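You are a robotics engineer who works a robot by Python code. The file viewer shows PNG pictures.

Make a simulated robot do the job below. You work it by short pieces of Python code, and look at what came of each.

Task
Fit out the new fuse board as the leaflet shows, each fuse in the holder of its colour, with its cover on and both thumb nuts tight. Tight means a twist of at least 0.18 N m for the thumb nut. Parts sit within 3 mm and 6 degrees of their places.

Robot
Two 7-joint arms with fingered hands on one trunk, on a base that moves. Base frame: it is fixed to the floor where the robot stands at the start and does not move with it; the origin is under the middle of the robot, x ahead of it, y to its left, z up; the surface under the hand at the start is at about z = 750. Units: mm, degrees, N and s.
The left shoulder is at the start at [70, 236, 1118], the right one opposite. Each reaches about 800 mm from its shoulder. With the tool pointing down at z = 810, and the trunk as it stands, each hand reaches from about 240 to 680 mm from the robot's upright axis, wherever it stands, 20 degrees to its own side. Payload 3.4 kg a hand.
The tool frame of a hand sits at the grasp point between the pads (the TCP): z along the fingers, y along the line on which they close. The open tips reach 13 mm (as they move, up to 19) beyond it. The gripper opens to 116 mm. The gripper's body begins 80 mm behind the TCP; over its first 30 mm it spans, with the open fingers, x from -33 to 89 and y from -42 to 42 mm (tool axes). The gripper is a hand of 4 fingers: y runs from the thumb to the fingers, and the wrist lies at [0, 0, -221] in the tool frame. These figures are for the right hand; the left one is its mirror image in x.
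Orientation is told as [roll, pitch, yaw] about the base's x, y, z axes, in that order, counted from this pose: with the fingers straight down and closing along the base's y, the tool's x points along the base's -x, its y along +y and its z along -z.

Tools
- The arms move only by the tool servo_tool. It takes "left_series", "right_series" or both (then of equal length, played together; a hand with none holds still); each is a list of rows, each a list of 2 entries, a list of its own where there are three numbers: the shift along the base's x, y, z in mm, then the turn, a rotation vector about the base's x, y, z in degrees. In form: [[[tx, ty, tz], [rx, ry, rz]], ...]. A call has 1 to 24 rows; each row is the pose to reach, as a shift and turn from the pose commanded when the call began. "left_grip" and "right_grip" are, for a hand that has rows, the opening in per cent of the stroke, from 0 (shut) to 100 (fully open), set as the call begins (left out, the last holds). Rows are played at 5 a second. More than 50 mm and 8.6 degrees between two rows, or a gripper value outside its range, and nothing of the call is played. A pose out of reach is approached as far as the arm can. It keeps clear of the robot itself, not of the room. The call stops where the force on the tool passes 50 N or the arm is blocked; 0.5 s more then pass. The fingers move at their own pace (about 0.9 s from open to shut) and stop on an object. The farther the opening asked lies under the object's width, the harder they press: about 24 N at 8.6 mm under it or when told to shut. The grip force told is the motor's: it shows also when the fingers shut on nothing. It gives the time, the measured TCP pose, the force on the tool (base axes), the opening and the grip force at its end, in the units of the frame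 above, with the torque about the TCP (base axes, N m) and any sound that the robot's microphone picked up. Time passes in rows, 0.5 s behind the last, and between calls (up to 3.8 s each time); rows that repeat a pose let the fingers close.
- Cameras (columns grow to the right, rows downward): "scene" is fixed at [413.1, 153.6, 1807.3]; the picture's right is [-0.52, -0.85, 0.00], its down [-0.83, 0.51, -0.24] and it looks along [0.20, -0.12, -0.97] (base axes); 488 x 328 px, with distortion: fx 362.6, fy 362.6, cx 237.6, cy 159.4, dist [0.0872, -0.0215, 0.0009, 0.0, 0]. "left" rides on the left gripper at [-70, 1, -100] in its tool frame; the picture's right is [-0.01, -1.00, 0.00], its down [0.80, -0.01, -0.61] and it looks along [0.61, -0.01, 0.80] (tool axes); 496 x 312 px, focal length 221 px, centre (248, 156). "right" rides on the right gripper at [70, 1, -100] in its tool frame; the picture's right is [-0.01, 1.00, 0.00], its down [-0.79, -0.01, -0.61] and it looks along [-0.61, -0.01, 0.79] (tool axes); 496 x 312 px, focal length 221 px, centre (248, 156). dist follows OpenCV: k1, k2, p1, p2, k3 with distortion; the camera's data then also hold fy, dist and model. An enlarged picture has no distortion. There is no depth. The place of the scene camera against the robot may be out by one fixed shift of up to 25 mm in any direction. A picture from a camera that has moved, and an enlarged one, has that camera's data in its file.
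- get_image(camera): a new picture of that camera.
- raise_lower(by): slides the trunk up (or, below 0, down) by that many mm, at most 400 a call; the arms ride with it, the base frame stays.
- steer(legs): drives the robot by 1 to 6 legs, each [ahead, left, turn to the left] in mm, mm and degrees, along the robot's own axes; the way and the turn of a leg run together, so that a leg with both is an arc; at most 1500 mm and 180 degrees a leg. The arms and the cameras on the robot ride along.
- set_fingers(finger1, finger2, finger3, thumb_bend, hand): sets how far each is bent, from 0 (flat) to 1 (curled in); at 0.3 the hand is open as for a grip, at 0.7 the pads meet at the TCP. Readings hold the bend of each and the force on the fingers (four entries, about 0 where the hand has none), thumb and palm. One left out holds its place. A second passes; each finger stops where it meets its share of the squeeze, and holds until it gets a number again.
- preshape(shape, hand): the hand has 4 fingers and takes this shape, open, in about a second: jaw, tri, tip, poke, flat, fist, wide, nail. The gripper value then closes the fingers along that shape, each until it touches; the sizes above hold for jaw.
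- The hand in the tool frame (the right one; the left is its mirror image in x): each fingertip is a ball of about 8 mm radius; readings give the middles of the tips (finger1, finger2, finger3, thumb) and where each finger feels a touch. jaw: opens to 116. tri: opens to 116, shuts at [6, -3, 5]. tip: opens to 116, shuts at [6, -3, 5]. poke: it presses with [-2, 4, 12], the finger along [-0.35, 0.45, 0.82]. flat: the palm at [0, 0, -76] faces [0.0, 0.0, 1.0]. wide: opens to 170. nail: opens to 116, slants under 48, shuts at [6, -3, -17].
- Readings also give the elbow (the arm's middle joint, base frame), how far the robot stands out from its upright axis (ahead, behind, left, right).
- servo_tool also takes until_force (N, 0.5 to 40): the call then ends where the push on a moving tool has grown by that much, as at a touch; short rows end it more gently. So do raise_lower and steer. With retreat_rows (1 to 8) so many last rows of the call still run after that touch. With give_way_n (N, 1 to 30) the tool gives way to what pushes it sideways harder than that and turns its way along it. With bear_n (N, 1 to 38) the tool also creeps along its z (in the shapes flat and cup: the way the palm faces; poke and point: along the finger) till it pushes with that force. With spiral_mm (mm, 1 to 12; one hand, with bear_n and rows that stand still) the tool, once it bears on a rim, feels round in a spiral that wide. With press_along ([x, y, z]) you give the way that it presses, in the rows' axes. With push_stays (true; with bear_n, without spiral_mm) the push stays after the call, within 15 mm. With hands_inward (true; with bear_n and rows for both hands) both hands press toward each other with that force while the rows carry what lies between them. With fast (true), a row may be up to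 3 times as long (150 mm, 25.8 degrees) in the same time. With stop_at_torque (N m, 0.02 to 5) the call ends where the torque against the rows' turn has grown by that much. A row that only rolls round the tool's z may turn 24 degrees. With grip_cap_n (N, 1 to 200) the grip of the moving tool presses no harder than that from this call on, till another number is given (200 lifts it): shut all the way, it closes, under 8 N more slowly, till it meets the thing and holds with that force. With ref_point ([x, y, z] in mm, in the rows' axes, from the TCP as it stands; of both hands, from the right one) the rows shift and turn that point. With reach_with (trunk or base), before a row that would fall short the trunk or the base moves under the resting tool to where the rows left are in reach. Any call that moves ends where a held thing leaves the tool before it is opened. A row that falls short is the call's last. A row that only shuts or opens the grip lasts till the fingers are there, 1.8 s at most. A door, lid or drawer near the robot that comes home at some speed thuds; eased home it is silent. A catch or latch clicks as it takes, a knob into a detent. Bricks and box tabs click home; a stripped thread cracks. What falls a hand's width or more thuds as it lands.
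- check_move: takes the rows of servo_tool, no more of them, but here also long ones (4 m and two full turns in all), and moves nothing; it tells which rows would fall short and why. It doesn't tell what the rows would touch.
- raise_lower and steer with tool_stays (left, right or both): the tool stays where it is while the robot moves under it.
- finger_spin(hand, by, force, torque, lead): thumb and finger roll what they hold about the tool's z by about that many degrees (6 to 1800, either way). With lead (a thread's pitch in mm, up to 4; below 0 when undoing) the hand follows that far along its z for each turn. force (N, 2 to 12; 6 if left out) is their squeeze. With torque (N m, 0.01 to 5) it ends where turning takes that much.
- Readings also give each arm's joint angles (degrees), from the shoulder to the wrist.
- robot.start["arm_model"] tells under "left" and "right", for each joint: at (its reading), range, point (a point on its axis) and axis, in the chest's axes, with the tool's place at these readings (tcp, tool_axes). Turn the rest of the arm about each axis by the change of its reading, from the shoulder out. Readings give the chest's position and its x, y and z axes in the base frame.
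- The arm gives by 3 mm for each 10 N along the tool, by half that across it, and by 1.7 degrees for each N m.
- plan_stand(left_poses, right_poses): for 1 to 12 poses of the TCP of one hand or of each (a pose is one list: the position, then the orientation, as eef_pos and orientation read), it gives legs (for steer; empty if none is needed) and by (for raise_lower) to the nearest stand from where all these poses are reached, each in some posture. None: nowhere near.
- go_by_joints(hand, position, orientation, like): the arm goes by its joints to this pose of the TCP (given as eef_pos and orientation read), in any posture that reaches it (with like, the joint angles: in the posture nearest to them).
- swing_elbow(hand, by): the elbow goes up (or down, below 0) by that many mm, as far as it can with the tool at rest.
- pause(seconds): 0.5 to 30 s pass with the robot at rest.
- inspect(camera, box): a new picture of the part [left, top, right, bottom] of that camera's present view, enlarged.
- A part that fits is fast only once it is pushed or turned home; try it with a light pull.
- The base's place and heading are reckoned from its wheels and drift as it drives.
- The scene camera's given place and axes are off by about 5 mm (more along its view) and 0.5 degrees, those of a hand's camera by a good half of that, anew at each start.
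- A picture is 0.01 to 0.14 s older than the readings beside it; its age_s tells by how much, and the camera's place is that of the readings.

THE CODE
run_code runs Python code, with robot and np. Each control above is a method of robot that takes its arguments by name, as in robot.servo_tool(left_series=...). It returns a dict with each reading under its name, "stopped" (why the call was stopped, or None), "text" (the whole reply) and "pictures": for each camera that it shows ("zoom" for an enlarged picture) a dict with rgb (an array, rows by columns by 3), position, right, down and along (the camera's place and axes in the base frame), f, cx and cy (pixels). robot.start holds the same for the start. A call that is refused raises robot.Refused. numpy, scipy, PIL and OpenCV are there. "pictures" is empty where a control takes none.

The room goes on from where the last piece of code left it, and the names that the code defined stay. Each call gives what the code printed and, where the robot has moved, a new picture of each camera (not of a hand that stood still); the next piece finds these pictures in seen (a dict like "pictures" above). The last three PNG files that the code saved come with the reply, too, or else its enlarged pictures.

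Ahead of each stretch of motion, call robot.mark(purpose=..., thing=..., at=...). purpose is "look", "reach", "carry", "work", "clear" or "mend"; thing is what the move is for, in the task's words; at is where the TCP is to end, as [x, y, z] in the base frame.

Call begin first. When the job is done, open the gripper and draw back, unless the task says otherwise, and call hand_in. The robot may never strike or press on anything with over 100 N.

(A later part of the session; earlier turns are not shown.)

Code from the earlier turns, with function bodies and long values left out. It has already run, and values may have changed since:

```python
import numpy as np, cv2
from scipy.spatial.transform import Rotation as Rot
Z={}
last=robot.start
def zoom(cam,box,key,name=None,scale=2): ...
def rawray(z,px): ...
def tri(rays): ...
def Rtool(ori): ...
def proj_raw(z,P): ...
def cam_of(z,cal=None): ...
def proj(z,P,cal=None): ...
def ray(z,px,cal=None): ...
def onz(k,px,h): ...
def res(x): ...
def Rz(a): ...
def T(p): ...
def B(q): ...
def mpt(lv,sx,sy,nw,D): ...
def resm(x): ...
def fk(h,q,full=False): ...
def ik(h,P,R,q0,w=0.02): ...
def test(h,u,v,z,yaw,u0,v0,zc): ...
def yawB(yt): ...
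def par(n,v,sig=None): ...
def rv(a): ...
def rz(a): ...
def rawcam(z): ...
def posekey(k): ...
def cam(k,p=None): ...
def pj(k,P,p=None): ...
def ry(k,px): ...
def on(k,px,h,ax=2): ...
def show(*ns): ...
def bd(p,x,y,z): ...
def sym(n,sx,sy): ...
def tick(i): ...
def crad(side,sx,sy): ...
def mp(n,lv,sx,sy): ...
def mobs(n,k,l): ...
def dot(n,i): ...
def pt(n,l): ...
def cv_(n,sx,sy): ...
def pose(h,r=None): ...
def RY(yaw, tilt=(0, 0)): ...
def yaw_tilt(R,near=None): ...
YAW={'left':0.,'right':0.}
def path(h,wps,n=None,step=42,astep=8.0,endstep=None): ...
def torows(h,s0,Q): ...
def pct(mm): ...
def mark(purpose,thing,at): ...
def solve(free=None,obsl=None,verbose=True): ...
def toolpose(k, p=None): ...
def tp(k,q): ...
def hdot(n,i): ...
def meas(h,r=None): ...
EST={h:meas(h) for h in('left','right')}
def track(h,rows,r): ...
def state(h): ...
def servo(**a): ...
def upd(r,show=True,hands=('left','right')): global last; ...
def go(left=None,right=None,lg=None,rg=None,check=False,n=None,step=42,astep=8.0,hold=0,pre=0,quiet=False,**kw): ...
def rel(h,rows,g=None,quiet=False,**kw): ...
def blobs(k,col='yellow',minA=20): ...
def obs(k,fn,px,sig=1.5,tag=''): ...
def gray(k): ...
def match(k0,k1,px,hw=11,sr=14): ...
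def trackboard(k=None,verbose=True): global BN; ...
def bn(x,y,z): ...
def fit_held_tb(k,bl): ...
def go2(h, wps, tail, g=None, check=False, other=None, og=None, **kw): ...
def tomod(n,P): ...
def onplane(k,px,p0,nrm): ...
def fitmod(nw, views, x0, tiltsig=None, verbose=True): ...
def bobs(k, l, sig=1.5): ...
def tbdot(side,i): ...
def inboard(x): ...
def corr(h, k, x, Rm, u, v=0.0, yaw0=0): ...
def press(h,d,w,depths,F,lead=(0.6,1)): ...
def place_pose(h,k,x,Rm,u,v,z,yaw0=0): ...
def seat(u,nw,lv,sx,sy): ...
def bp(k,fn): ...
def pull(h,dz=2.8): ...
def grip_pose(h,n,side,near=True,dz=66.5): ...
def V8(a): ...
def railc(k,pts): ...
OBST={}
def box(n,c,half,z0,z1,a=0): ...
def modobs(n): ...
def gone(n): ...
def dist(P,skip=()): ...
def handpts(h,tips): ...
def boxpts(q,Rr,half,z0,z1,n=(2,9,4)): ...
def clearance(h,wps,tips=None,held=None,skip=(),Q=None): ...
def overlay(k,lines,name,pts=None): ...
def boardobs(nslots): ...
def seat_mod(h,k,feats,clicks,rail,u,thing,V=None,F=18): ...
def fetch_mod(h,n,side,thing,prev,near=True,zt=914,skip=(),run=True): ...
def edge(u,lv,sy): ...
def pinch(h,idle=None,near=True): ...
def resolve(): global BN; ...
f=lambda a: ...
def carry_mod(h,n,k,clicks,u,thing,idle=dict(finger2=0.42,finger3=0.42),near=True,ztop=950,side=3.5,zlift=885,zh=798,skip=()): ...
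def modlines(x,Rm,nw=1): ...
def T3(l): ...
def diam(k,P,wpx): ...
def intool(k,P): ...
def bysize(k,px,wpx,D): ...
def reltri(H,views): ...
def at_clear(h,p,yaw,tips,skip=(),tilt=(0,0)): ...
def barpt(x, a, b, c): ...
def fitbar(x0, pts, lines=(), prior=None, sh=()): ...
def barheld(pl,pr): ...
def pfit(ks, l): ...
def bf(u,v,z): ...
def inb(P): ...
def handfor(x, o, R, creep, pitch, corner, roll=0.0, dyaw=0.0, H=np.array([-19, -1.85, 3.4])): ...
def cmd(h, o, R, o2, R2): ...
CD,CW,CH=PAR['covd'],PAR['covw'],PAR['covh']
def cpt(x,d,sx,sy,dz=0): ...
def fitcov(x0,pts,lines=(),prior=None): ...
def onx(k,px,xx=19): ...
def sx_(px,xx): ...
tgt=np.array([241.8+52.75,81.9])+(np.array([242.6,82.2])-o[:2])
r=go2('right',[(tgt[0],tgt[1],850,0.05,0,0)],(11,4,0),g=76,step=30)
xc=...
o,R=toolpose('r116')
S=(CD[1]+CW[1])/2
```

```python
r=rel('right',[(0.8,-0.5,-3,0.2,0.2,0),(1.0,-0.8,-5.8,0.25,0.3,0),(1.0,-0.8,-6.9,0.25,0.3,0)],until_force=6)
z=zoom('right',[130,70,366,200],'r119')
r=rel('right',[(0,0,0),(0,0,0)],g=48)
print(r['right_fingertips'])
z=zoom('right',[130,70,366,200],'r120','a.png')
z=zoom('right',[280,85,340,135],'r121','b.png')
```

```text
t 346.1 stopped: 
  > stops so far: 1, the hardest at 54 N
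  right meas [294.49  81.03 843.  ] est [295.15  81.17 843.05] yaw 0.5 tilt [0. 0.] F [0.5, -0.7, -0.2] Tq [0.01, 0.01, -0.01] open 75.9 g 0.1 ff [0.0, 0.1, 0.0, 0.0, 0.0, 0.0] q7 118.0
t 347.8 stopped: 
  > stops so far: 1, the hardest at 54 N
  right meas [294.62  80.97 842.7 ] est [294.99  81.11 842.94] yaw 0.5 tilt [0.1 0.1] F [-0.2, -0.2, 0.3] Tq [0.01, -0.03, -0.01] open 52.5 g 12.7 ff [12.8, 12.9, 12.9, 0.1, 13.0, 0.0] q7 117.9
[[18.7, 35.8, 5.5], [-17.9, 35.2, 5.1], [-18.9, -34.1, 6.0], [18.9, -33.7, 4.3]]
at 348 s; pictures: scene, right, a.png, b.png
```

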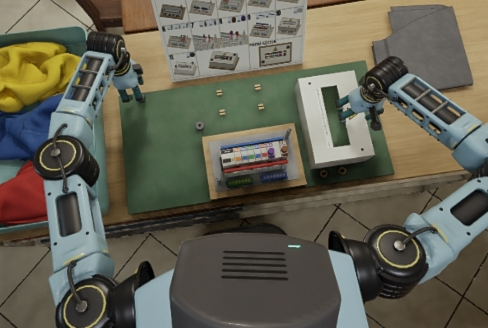

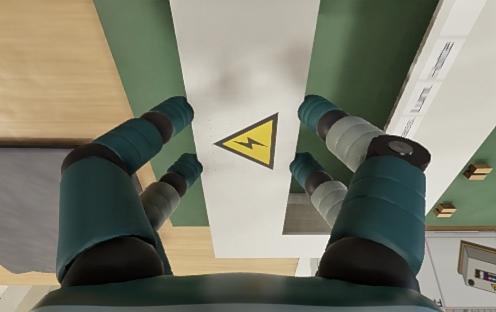

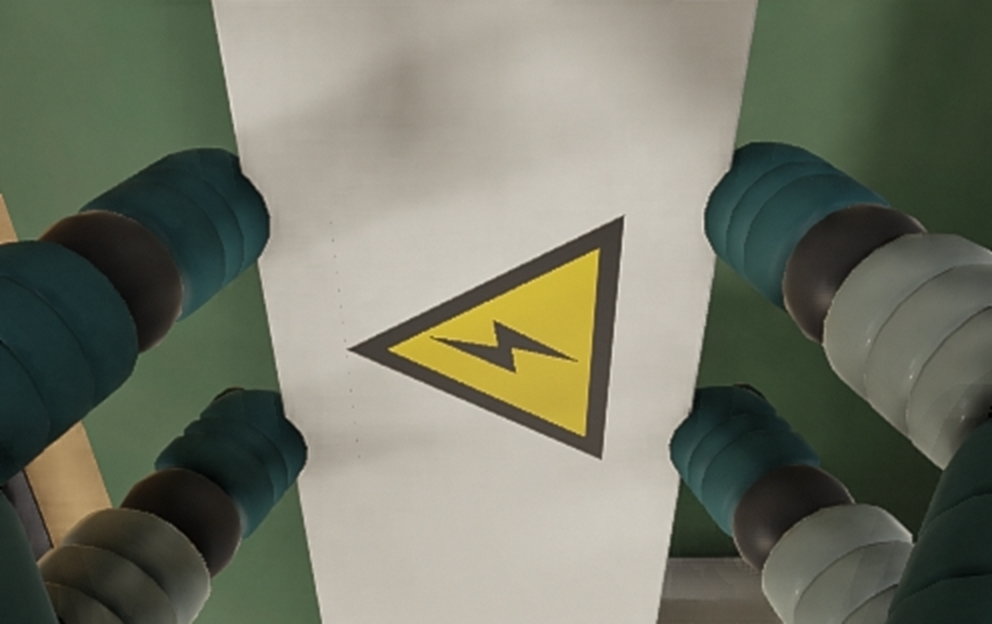

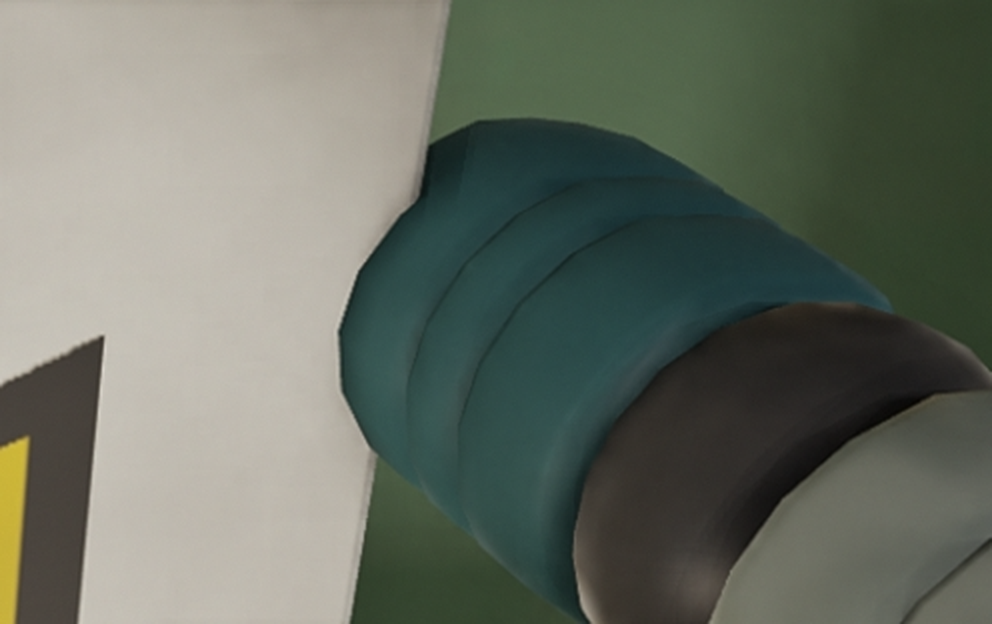

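```python
def stripz(k,l,r_):
    # height of the top in the tool frame from the strip's width
    o,R=toolpose(k);out=[]
    for a,b in zip(l,r_):
        oa,da=ry(k,a);ob,db=ry(k,b);oa=R.T@(oa-o);da=R.T@da;db=R.T@db;da/=da[2];db/=db[2]
        s=(CD[1]-CW[1])/(db[1]-da[1]);out.append(np.round((oa+s*(da+db)/2),2))
    return out
print(stripz('r120',[(213,0),(321,620)],[(757,0),(658,620)]))
mark('carry','cover',(-4,56,880))
r=rel('right',[(0,0,2),(0,0,6),(0,0,12),(0,0,18)],until_force=15)
print(r['right_fingertips'])
z=zoom('right',[130,70,366,200],'r122','a.png')
z=zoom('scene',[285,62,395,182],'s122','c.png')
z=zoom('right',[0,0,496,312],'r123','b.png')
```

```text
[array([43.57,  0.71,  2.85]), array([-57.61,   0.09,   2.02])]
t 349.1 stopped: 
  > stops so far: 1, the hardest at 54 N
  right meas [296.67  81.53 861.4 ] est [295.49  81.24 861.08] yaw 0.4 tilt [ 0.2 -0.2] F [-0.8, -0.3, -2.4] Tq [-0.12, 0.04, 0.01] open 52.3 g 12.4 ff [11.9, 12.9, 11.9, 0.1, 12.9, 0.0] q7 118.2
[[18.7, 35.8, 5.5], [-17.9, 35.2, 5.1], [-18.9, -34.1, 6.0], [18.9, -33.7, 4.3]]
at 349 s; pictures: scene, right, a.png, c.png, b.png
```

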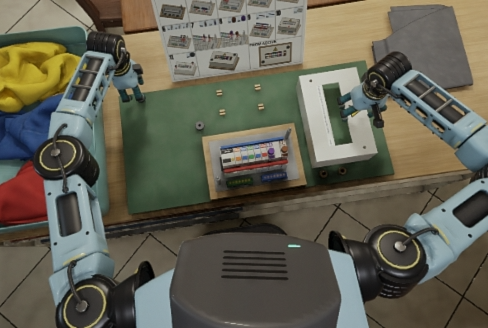

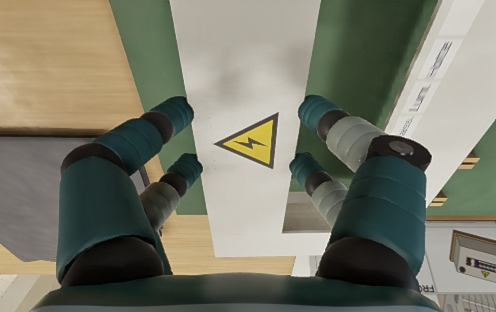

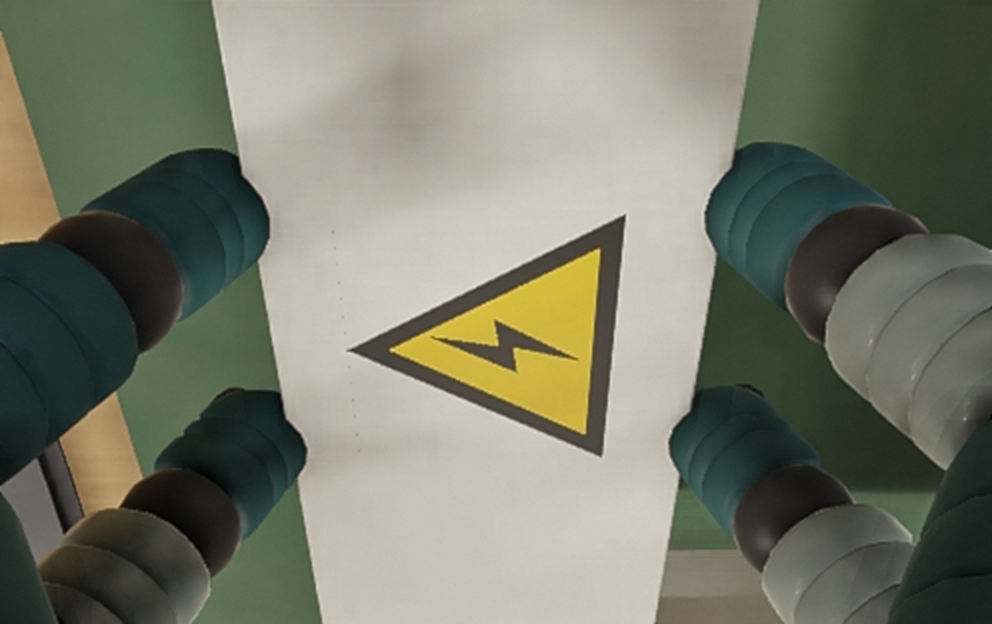

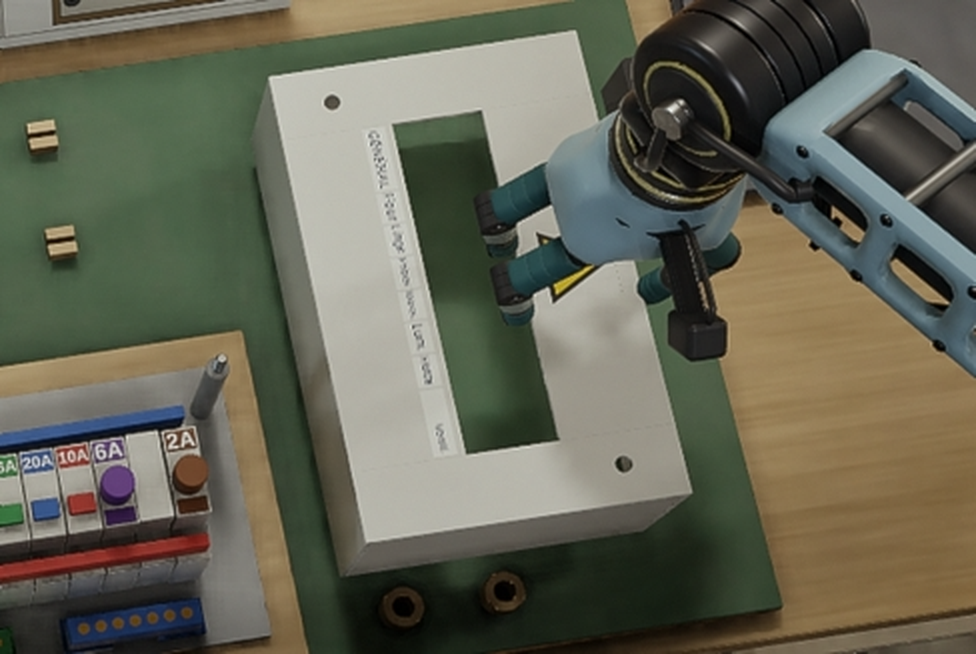

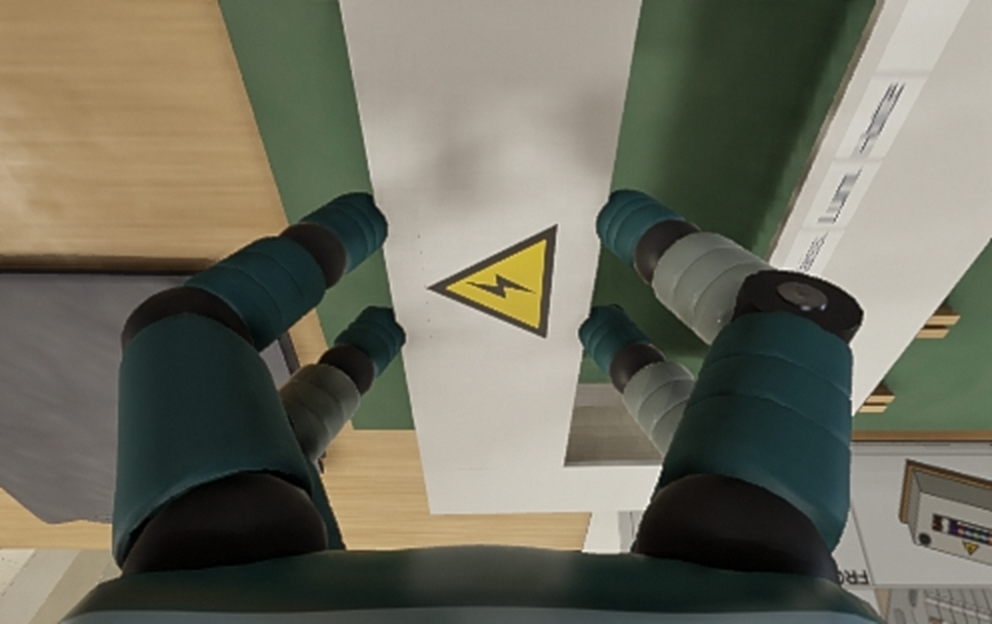

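```python
z=zoom('right',[130,70,366,200],'r122b')
za=zoom('right',[205,100,295,180],'r124');zb=zoom('right',[200,215,310,265],'r125');zc=zoom('right',[400,10,480,110],'r126')
r=upd(robot.pause(seconds=1.0),hands=['right'])
za=zoom('right',[205,100,295,180],'r127','a.png');zb=zoom('right',[200,215,310,265],'r128','b.png');zc=zoom('right',[400,10,480,110],'r129','c.png')
def shift(k0,k1,px,w=24):
    g=lambda k:cv2.cvtColor(Z[k]['rgb'],cv2.COLOR_RGB2GRAY).astype(np.float32)
    A,Bm=g(k0),g(k1);x0,y0=int(px[0]/2),int(px[1]/2);t=A[max(0,y0-w):y0+w,max(0,x0-w):x0+w]
    M=np.array([[1,0,max(0,x0-w)],[0,1,max(0,y0-w)]],np.float32);M0=M[:,2].copy()
    c,M=cv2.findTransformECC(t,Bm,M,cv2.MOTION_TRANSLATION,(3,100,1e-6),None,3);return np.round((M[:,2]-M0)*2,2),round(c,3)
for px in [(380,350),(610,235),(592,440),(510,345)]:print(px,shift('r120','r122',px,14))
```

```text
t 350.1 stopped: 
  > stops so far: 1, the hardest at 54 N
  right meas [296.54  81.58 861.4 ] est [295.49  81.24 861.08] yaw 0.4 tilt [ 0.1 -0.2] F [-0.6, 0.4, -3.2] Tq [-0.15, 0.04, -0.01] open 52.3 g 12.2 ff [11.8, 12.9, 11.8, 0.1, 12.9, 0.0] q7 118.2
(380, 350) (array([1.2 , 0.51], dtype=float32), 0.998)
(610, 235) (array([ 1.18, -0.45], dtype=float32), 0.999)
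(592, 440) (array([ 0.5 , -2.04], dtype=float32), 0.999)
(510, 345) (array([ 1.15, -0.64], dtype=float32), 0.997)
at 350 s; pictures: scene, a.png, b.png, c.png
```

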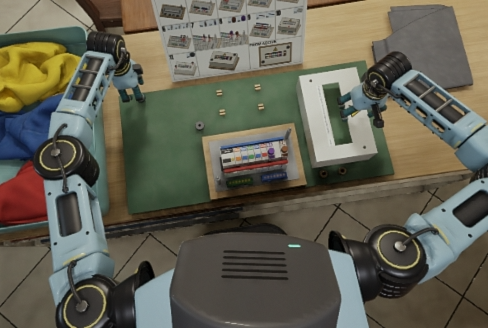

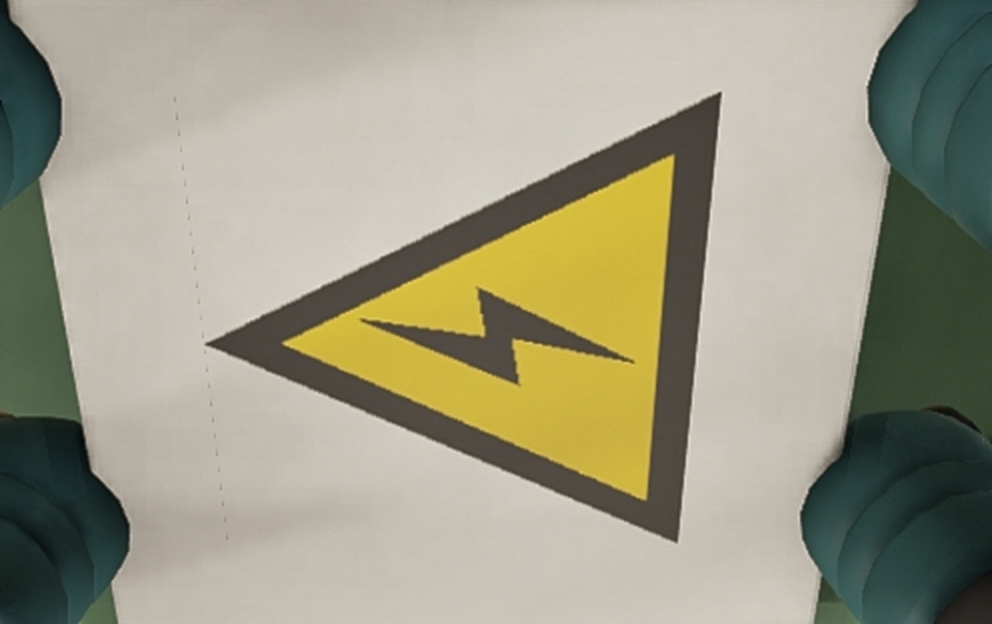

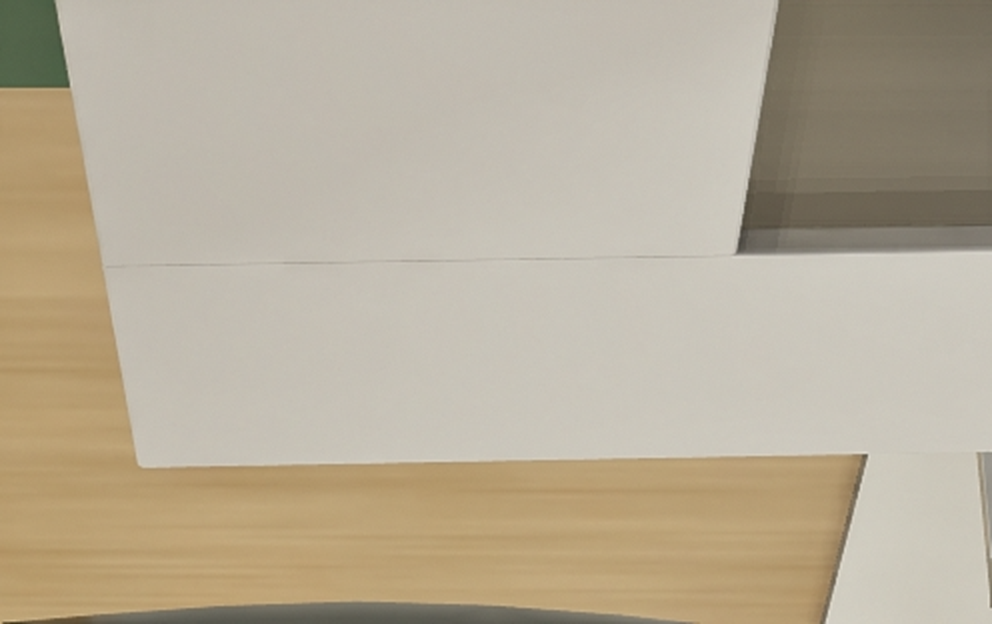

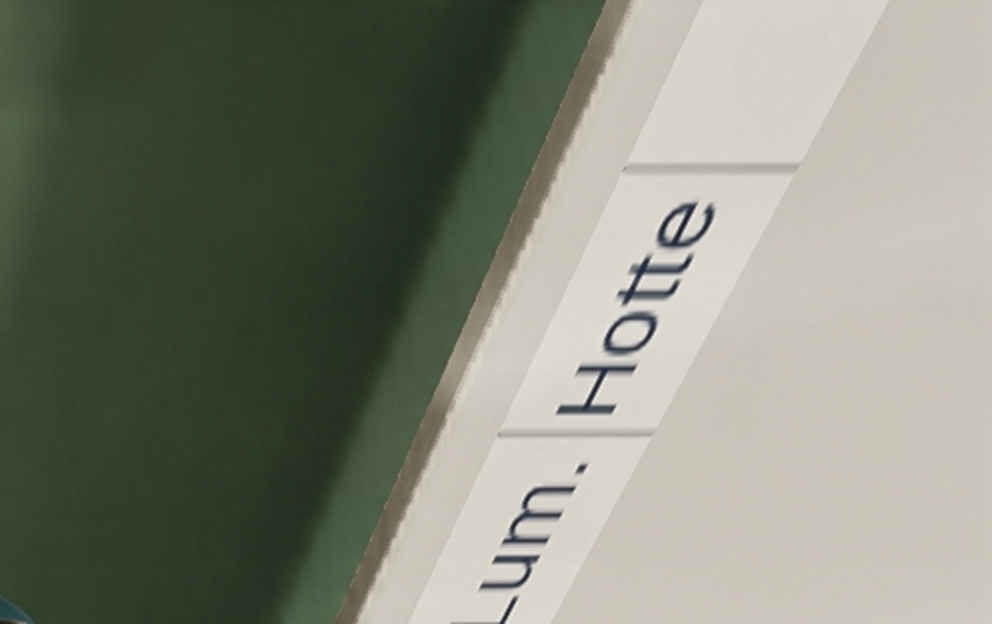

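```python
for px in [(260,343),(690,130),(660,510),(500,335),(860,110),(800,520)]:print(px,shift('r124','r127',px,20))
for px in [(670,230),(590,400)]:print(px,shift('r126','r129',px,24))
print(shift('r125','r128',(738,254),14),shift('r125','r128',(142,466),14))
```

```text
(260, 343) (array([ 0.12, -0.01], dtype=float32), 0.999)
(690, 130) (array([-0.04,  0.  ], dtype=float32), 1.0)
(660, 510) (array([ 0.01, -0.04], dtype=float32), 1.0)
(500, 335) (array([ 0.03, -0.05], dtype=float32), 0.999)
(860, 110) (array([0.  , 0.02], dtype=float32), 1.0)
(800, 520) (array([ 0.04, -0.09], dtype=float32), 1.0)
(670, 230) (array([-0.15, -0.02], dtype=float32), 1.0)
(590, 400) (array([-0.17,  0.  ], dtype=float32), 0.999)
(array([-0.02,  0.04], dtype=float32), 1.0) (array([-0.04, -0.  ], dtype=float32), 0.999)
at 350 s; pictures: none, as the robot has not moved
```

```python
def covheld(z0=2.5,yc=52.75):
    L=[]
    for z_ in (z0+75,z0+50,z0+25):
        for t in np.linspace(-1,1,27):L+=[(t*126.5,yc+s*80.5,z_,1.3) for s in(-1,1)]
        for t in np.linspace(-1,1,17):L+=[(s*126.5,yc+t*80.5,z_,1.3) for s in(-1,1)]
    for t in np.linspace(-1,1,25):L+=[(t*92,yc+s*25,z0+1.3,1.3) for s in(-1,1)]
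    return np.array(L)
held=covheld()
def cw(u,v,z,yaw):
    p=np.array([u,v,0])+rz(yaw)@np.array([52.75,0,0]);return (p[0],p[1],z,yaw,0,0)
c0=bn(0,0,0)
wps=[cw(243,81,930,1),cw(222,70,970,13),cw(120,35,975,54),cw(15,6,974,85),cw(c0[0],c0[1],955,90.3),cw(c0[0],c0[1],896,90.3)]
cov_ob=OBST.pop('cover',None)
c=clearance('right',wps,held=held)
go2('right',wps,(22,7,0),check=True,step=38,astep=7.5)
```

```text
clear: [(np.float64(11.1), 'B_post1', [-4.0, 56.0, 896.0, 90.0]), (np.float64(13.7), 'B_post-1', [-3.0, 56.0, 958.0, 90.0]), (np.float64(16.8), 'fuseB', [197.0, 80.0, 975.0, 41.0]), (np.float64(17.2), 'fuseP', [152.0, 78.0, 975.0, 54.0])]
19 rows; ['every row is in reach']
at 350 s; pictures: scene
```

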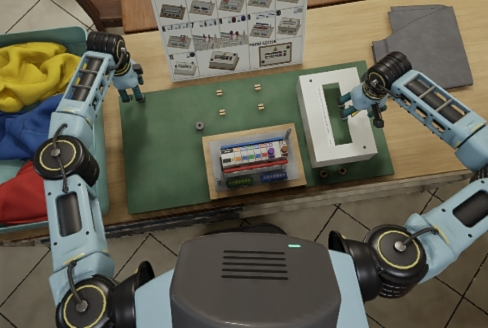

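```python
wps=[cw(243,81,935,1),cw(222,70,976,13),cw(120,35,980,54),cw(15,6,978,85),cw(c0[0],c0[1],962,90.3)]
c=clearance('right',wps,held=held)
if c>10:
    r=go(right=wps,step=36,astep=7.5)
    print(r['right_fingertips'])
    z=zoom('right',[0,0,496,312],'r130','a.png')
    z=zoom('scene',[185,95,325,205],'s130','b.png')
    z=zoom('right',[205,100,295,180],'r131')
    for px in [(260,343),(690,130),(660,510)]:print(px,shift('r127','r131',px,20))
```

```text
clear: [(np.float64(16.3), 'B_post1', [-4.0, 56.0, 962.0, 90.0]), (np.float64(16.8), 'B_post-1', [-2.0, 56.0, 964.0, 90.0]), (np.float64(21.9), 'fuseB', [199.0, 80.0, 980.0, 40.0]), (np.float64(22.2), 'fuseP', [149.0, 78.0, 980.0, 55.0])]
t 354.3 stopped: 
  > stops so far: 1, the hardest at 54 N
  right meas [ -4.7   56.06 961.9 ] est [ -4.15  55.92 961.97] yaw 90.3 tilt [-0.   0.1] F [-0.6, 0.4, -2.8] Tq [-0.05, -0.14, 0.02] open 52.3 g 12.6 ff [11.5, 12.4, 11.8, 0.0, 12.1, 0.1] q7 74.5
[[18.7, 35.8, 5.5], [-17.9, 35.2, 5.1], [-18.1, -34.7, 4.1], [18.9, -33.7, 4.3]]
(260, 343) (array([0.04, 0.01], dtype=float32), 0.997)
(690, 130) (array([-1.74, -0.65], dtype=float32), 0.999)
(660, 510) (array([-1.28, -2.71], dtype=float32), 0.99)
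at 354 s; pictures: scene, right, a.png, b.png
```

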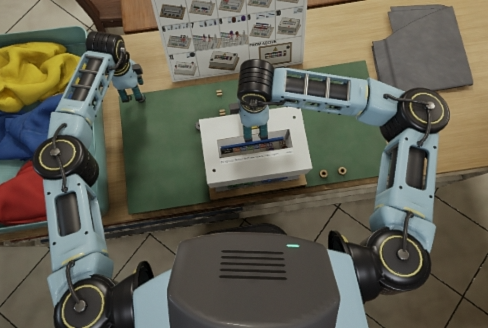

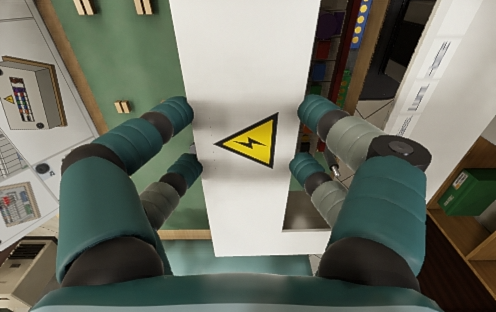

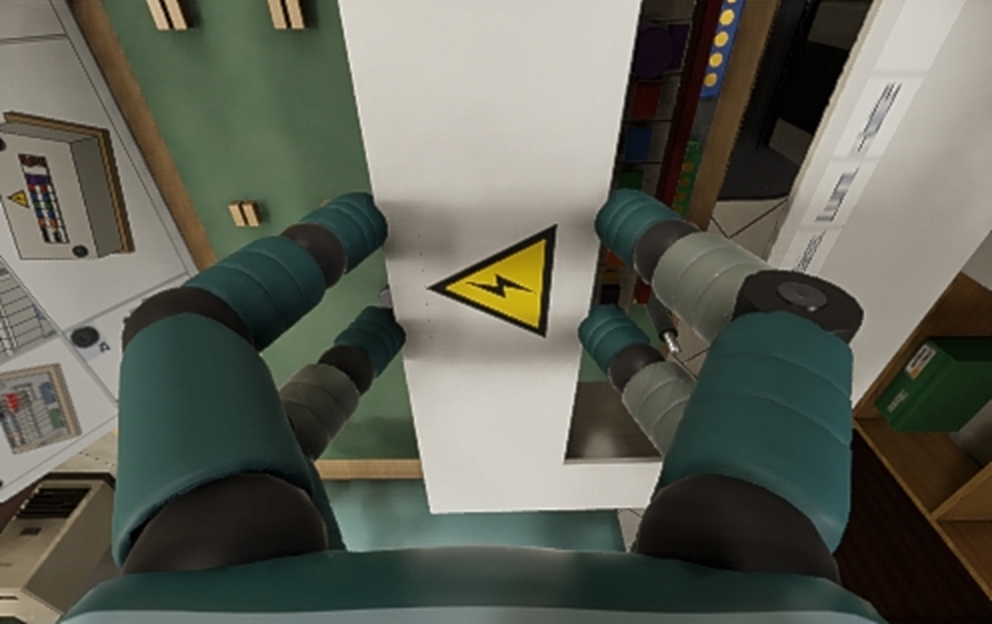

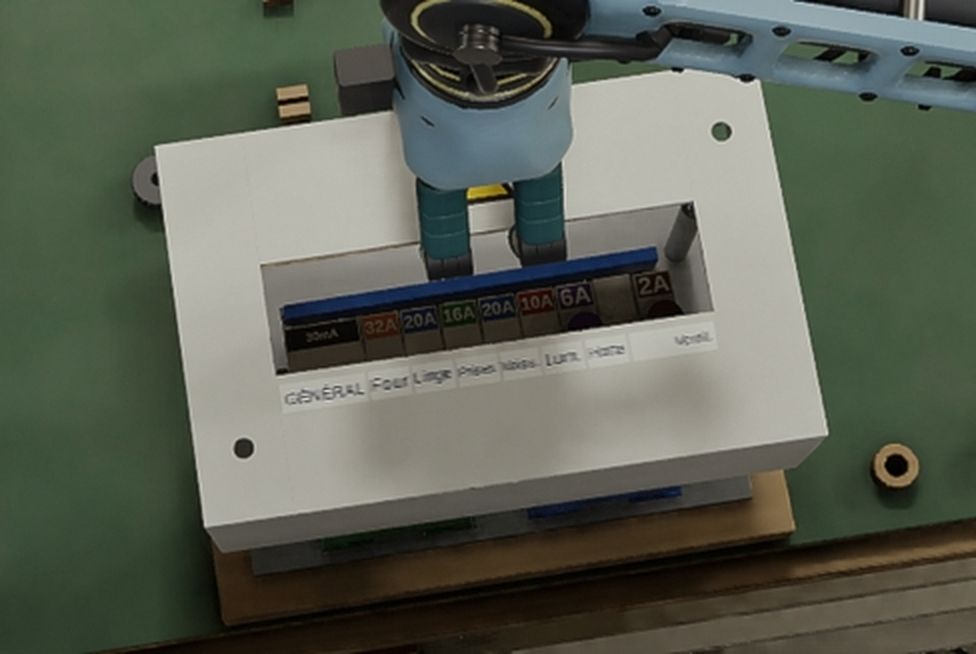

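```python
xs=fitcov(np.array([-3,3,959,0,0,0.]),[('s130',(CD,-1,1),(154,145),1),('s130',(CD,-1,-1),(204,529),1),('s130',(CD,1,-1),(828,434),1),('s130',(CW,-1,1),(260,264),1),('s130',(CW,-1,-1),(276,377),1),('s130',(CW,1,-1),(714,312),1),('s130',(CW,1,1),(694,201),1),('s130',(CH,-1,-1),(243.5,447.5),.7),('s130',(CH,1,1),(721.5,131),.7)])
xc=fitcov(np.array([-3,3,959,0,0,0.]),[('r130',(CD,-1,1),(430,513),1),('r130',(CW,-1,1),(564,463),1)],
  [('r130',(CD,1),(339,0),1),('r130',(CW,1),(641,0),1),('r130',(CW,-1),(884,0),2),('r130',(CW,-1),(783,245),2),('r130',(CW,1),(599,270),1),('r130',(CD,1),(390,280),1)],prior=lambda x:x[3:5]/2)
o,R=toolpose('r130');print(o,yaw_tilt(R,90))
print(inb(xs[:3]),inb(xc[:3]))
z=zoom('right',[310,0,380,70],'r132','a.png')
z=zoom('right',[315,150,355,190],'r133','b.png')
```

```text
cov [ -6.13   3.07 957.9    1.71  -0.18  -0.09] +- [0.15 0.32 1.13 0.52 0.52 0.12] 
 res [-0.  -0.3  1.  -1.1  0.6  0.9 -0.   0.6 -0.3 -1.7 -0.5 -1.3 -0.9  0.2 -0.4  1.7  0.4  0.2]
cov [ -0.95   4.57 956.81   0.43   0.22  -0.13] +- [1.37 0.13 0.46 0.45 0.34 0.11] 
 res [-0.1 -0.6  2.1  0.8 -0.5 -0.5 -0.9  1.9  1.4  1.1  0.2  0.1]
[ -4.95  57.99 959.15] (np.float64(90.20391002591543), array([-0.02,  0.04]))
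[ -2.49  -0.03 957.9 ] [  2.7    1.44 956.81]
at 354 s; pictures: a.png, b.png
```

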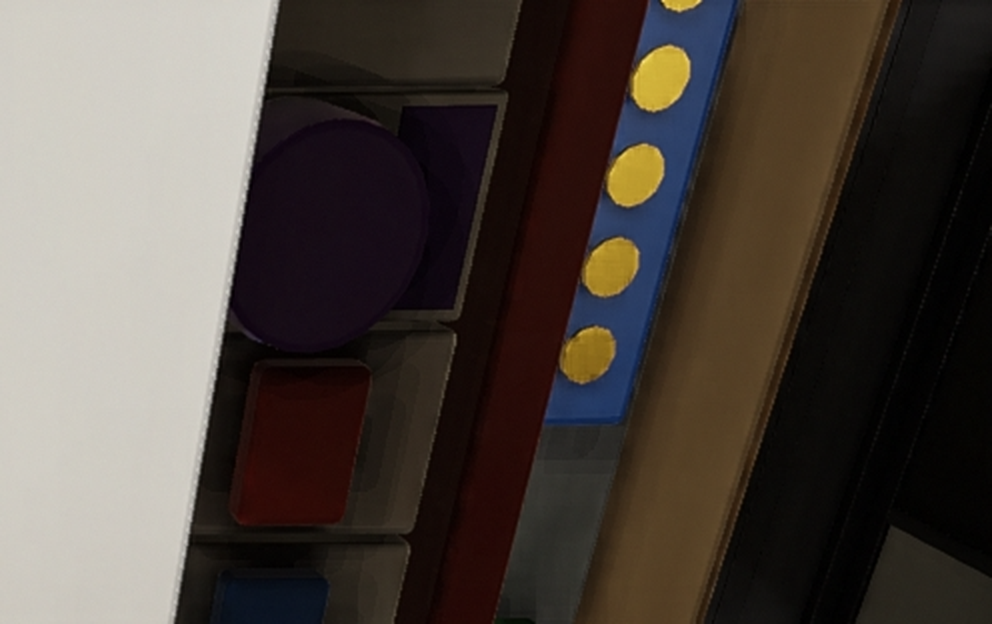

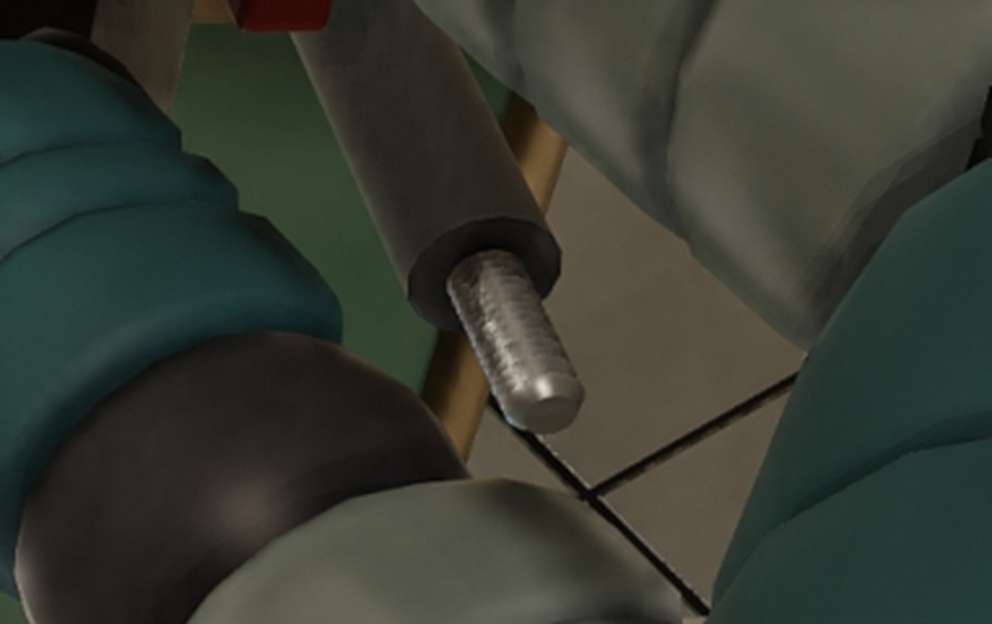

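```python
s0=state('right');print(s0)
w=(s0[0]+1.0,s0[1]-0.3,889,s0[3]+0.4,s0[4]-0.8,s0[5])
c=clearance('right',[w],held=held)
r=go2('right',[w],(20,7,0),step=25,until_force=None) if False else go2('right',[w],(20,7,0),step=25)
print(r['right_fingertips'])
z=zoom('right',[0,0,496,312],'r134','a.png')
z=zoom('scene',[195,112,315,197],'s134','b.png')
z=zoom('right',[300,0,450,110],'r135','c.png')
```

```text
[ -4.15  55.92 961.97  90.29  -0.     0.03]
clear: [(np.float64(9.8), 'B_post-1', [-3.0, 56.0, 890.0, 91.0]), (np.float64(11.0), 'B_post1', [-4.0, 56.0, 947.0, 90.0])]
t 356.5 stopped: 
  > stops so far: 1, the hardest at 54 N
  right meas [ -5.31  53.94 888.9 ] est [ -3.8   55.12 888.97] yaw 90.7 tilt [-0.6   0.09] F [0.3, 0.3, -2.4] Tq [-0.08, -0.12, 0.03] open 52.3 g 12.5 ff [11.5, 12.2, 11.6, 0.0, 12.1, 0.0] q7 72.5
[[18.7, 35.8, 5.5], [-17.9, 35.2, 5.1], [-19.2, -34.4, 5.5], [18.9, -33.7, 4.3]]
at 357 s; pictures: scene, right, a.png, b.png, c.png
```

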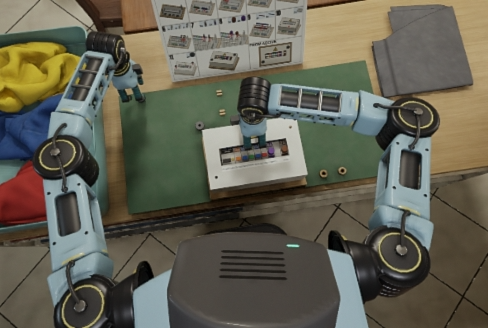

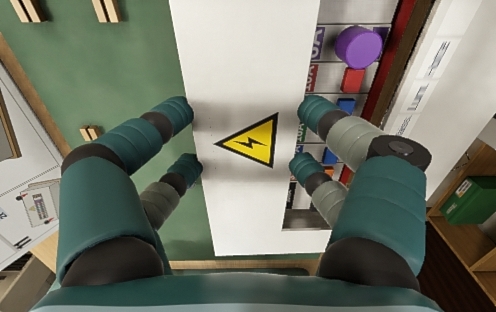

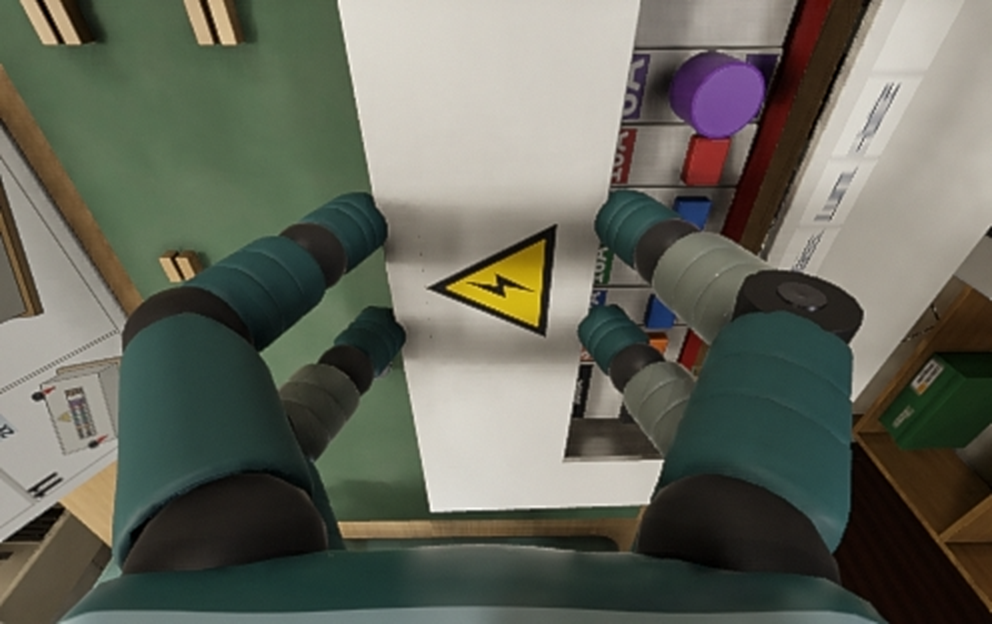

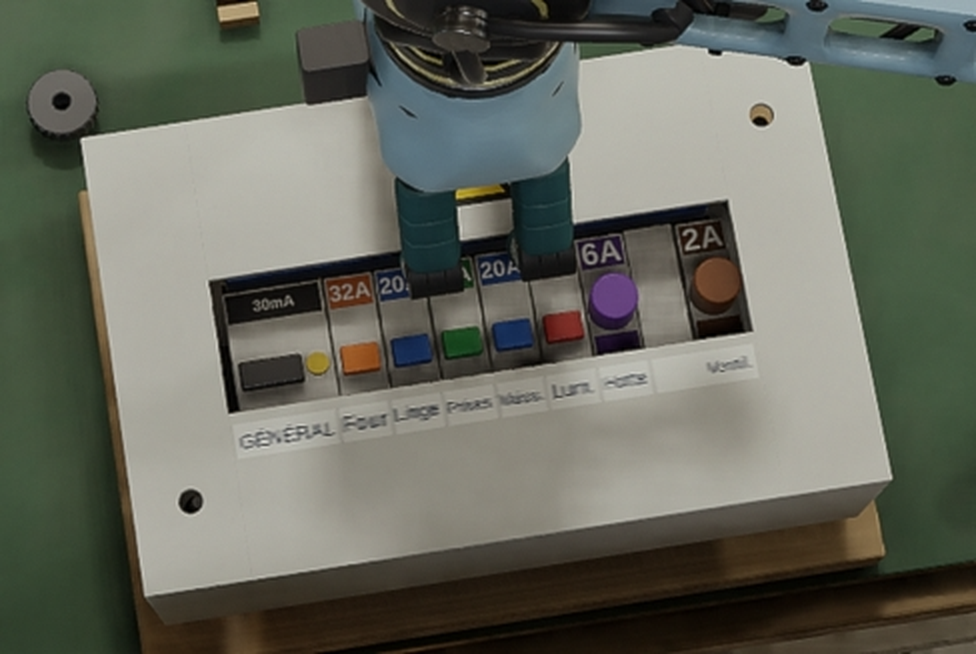

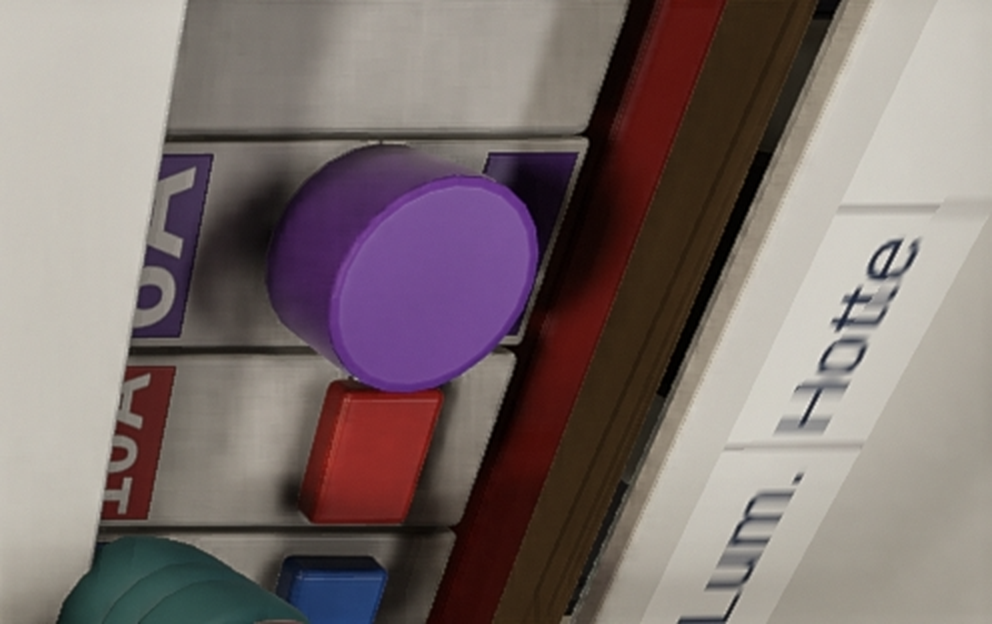

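```python
z=zoom('scene',[208,143,250,193],'s136','a.png')
z=zoom('scene',[268,118,312,178],'s137','b.png')
z=zoom('right',[205,175,345,265],'r136','c.png')
```

```text
at 357 s; pictures: a.png, b.png, c.png
```

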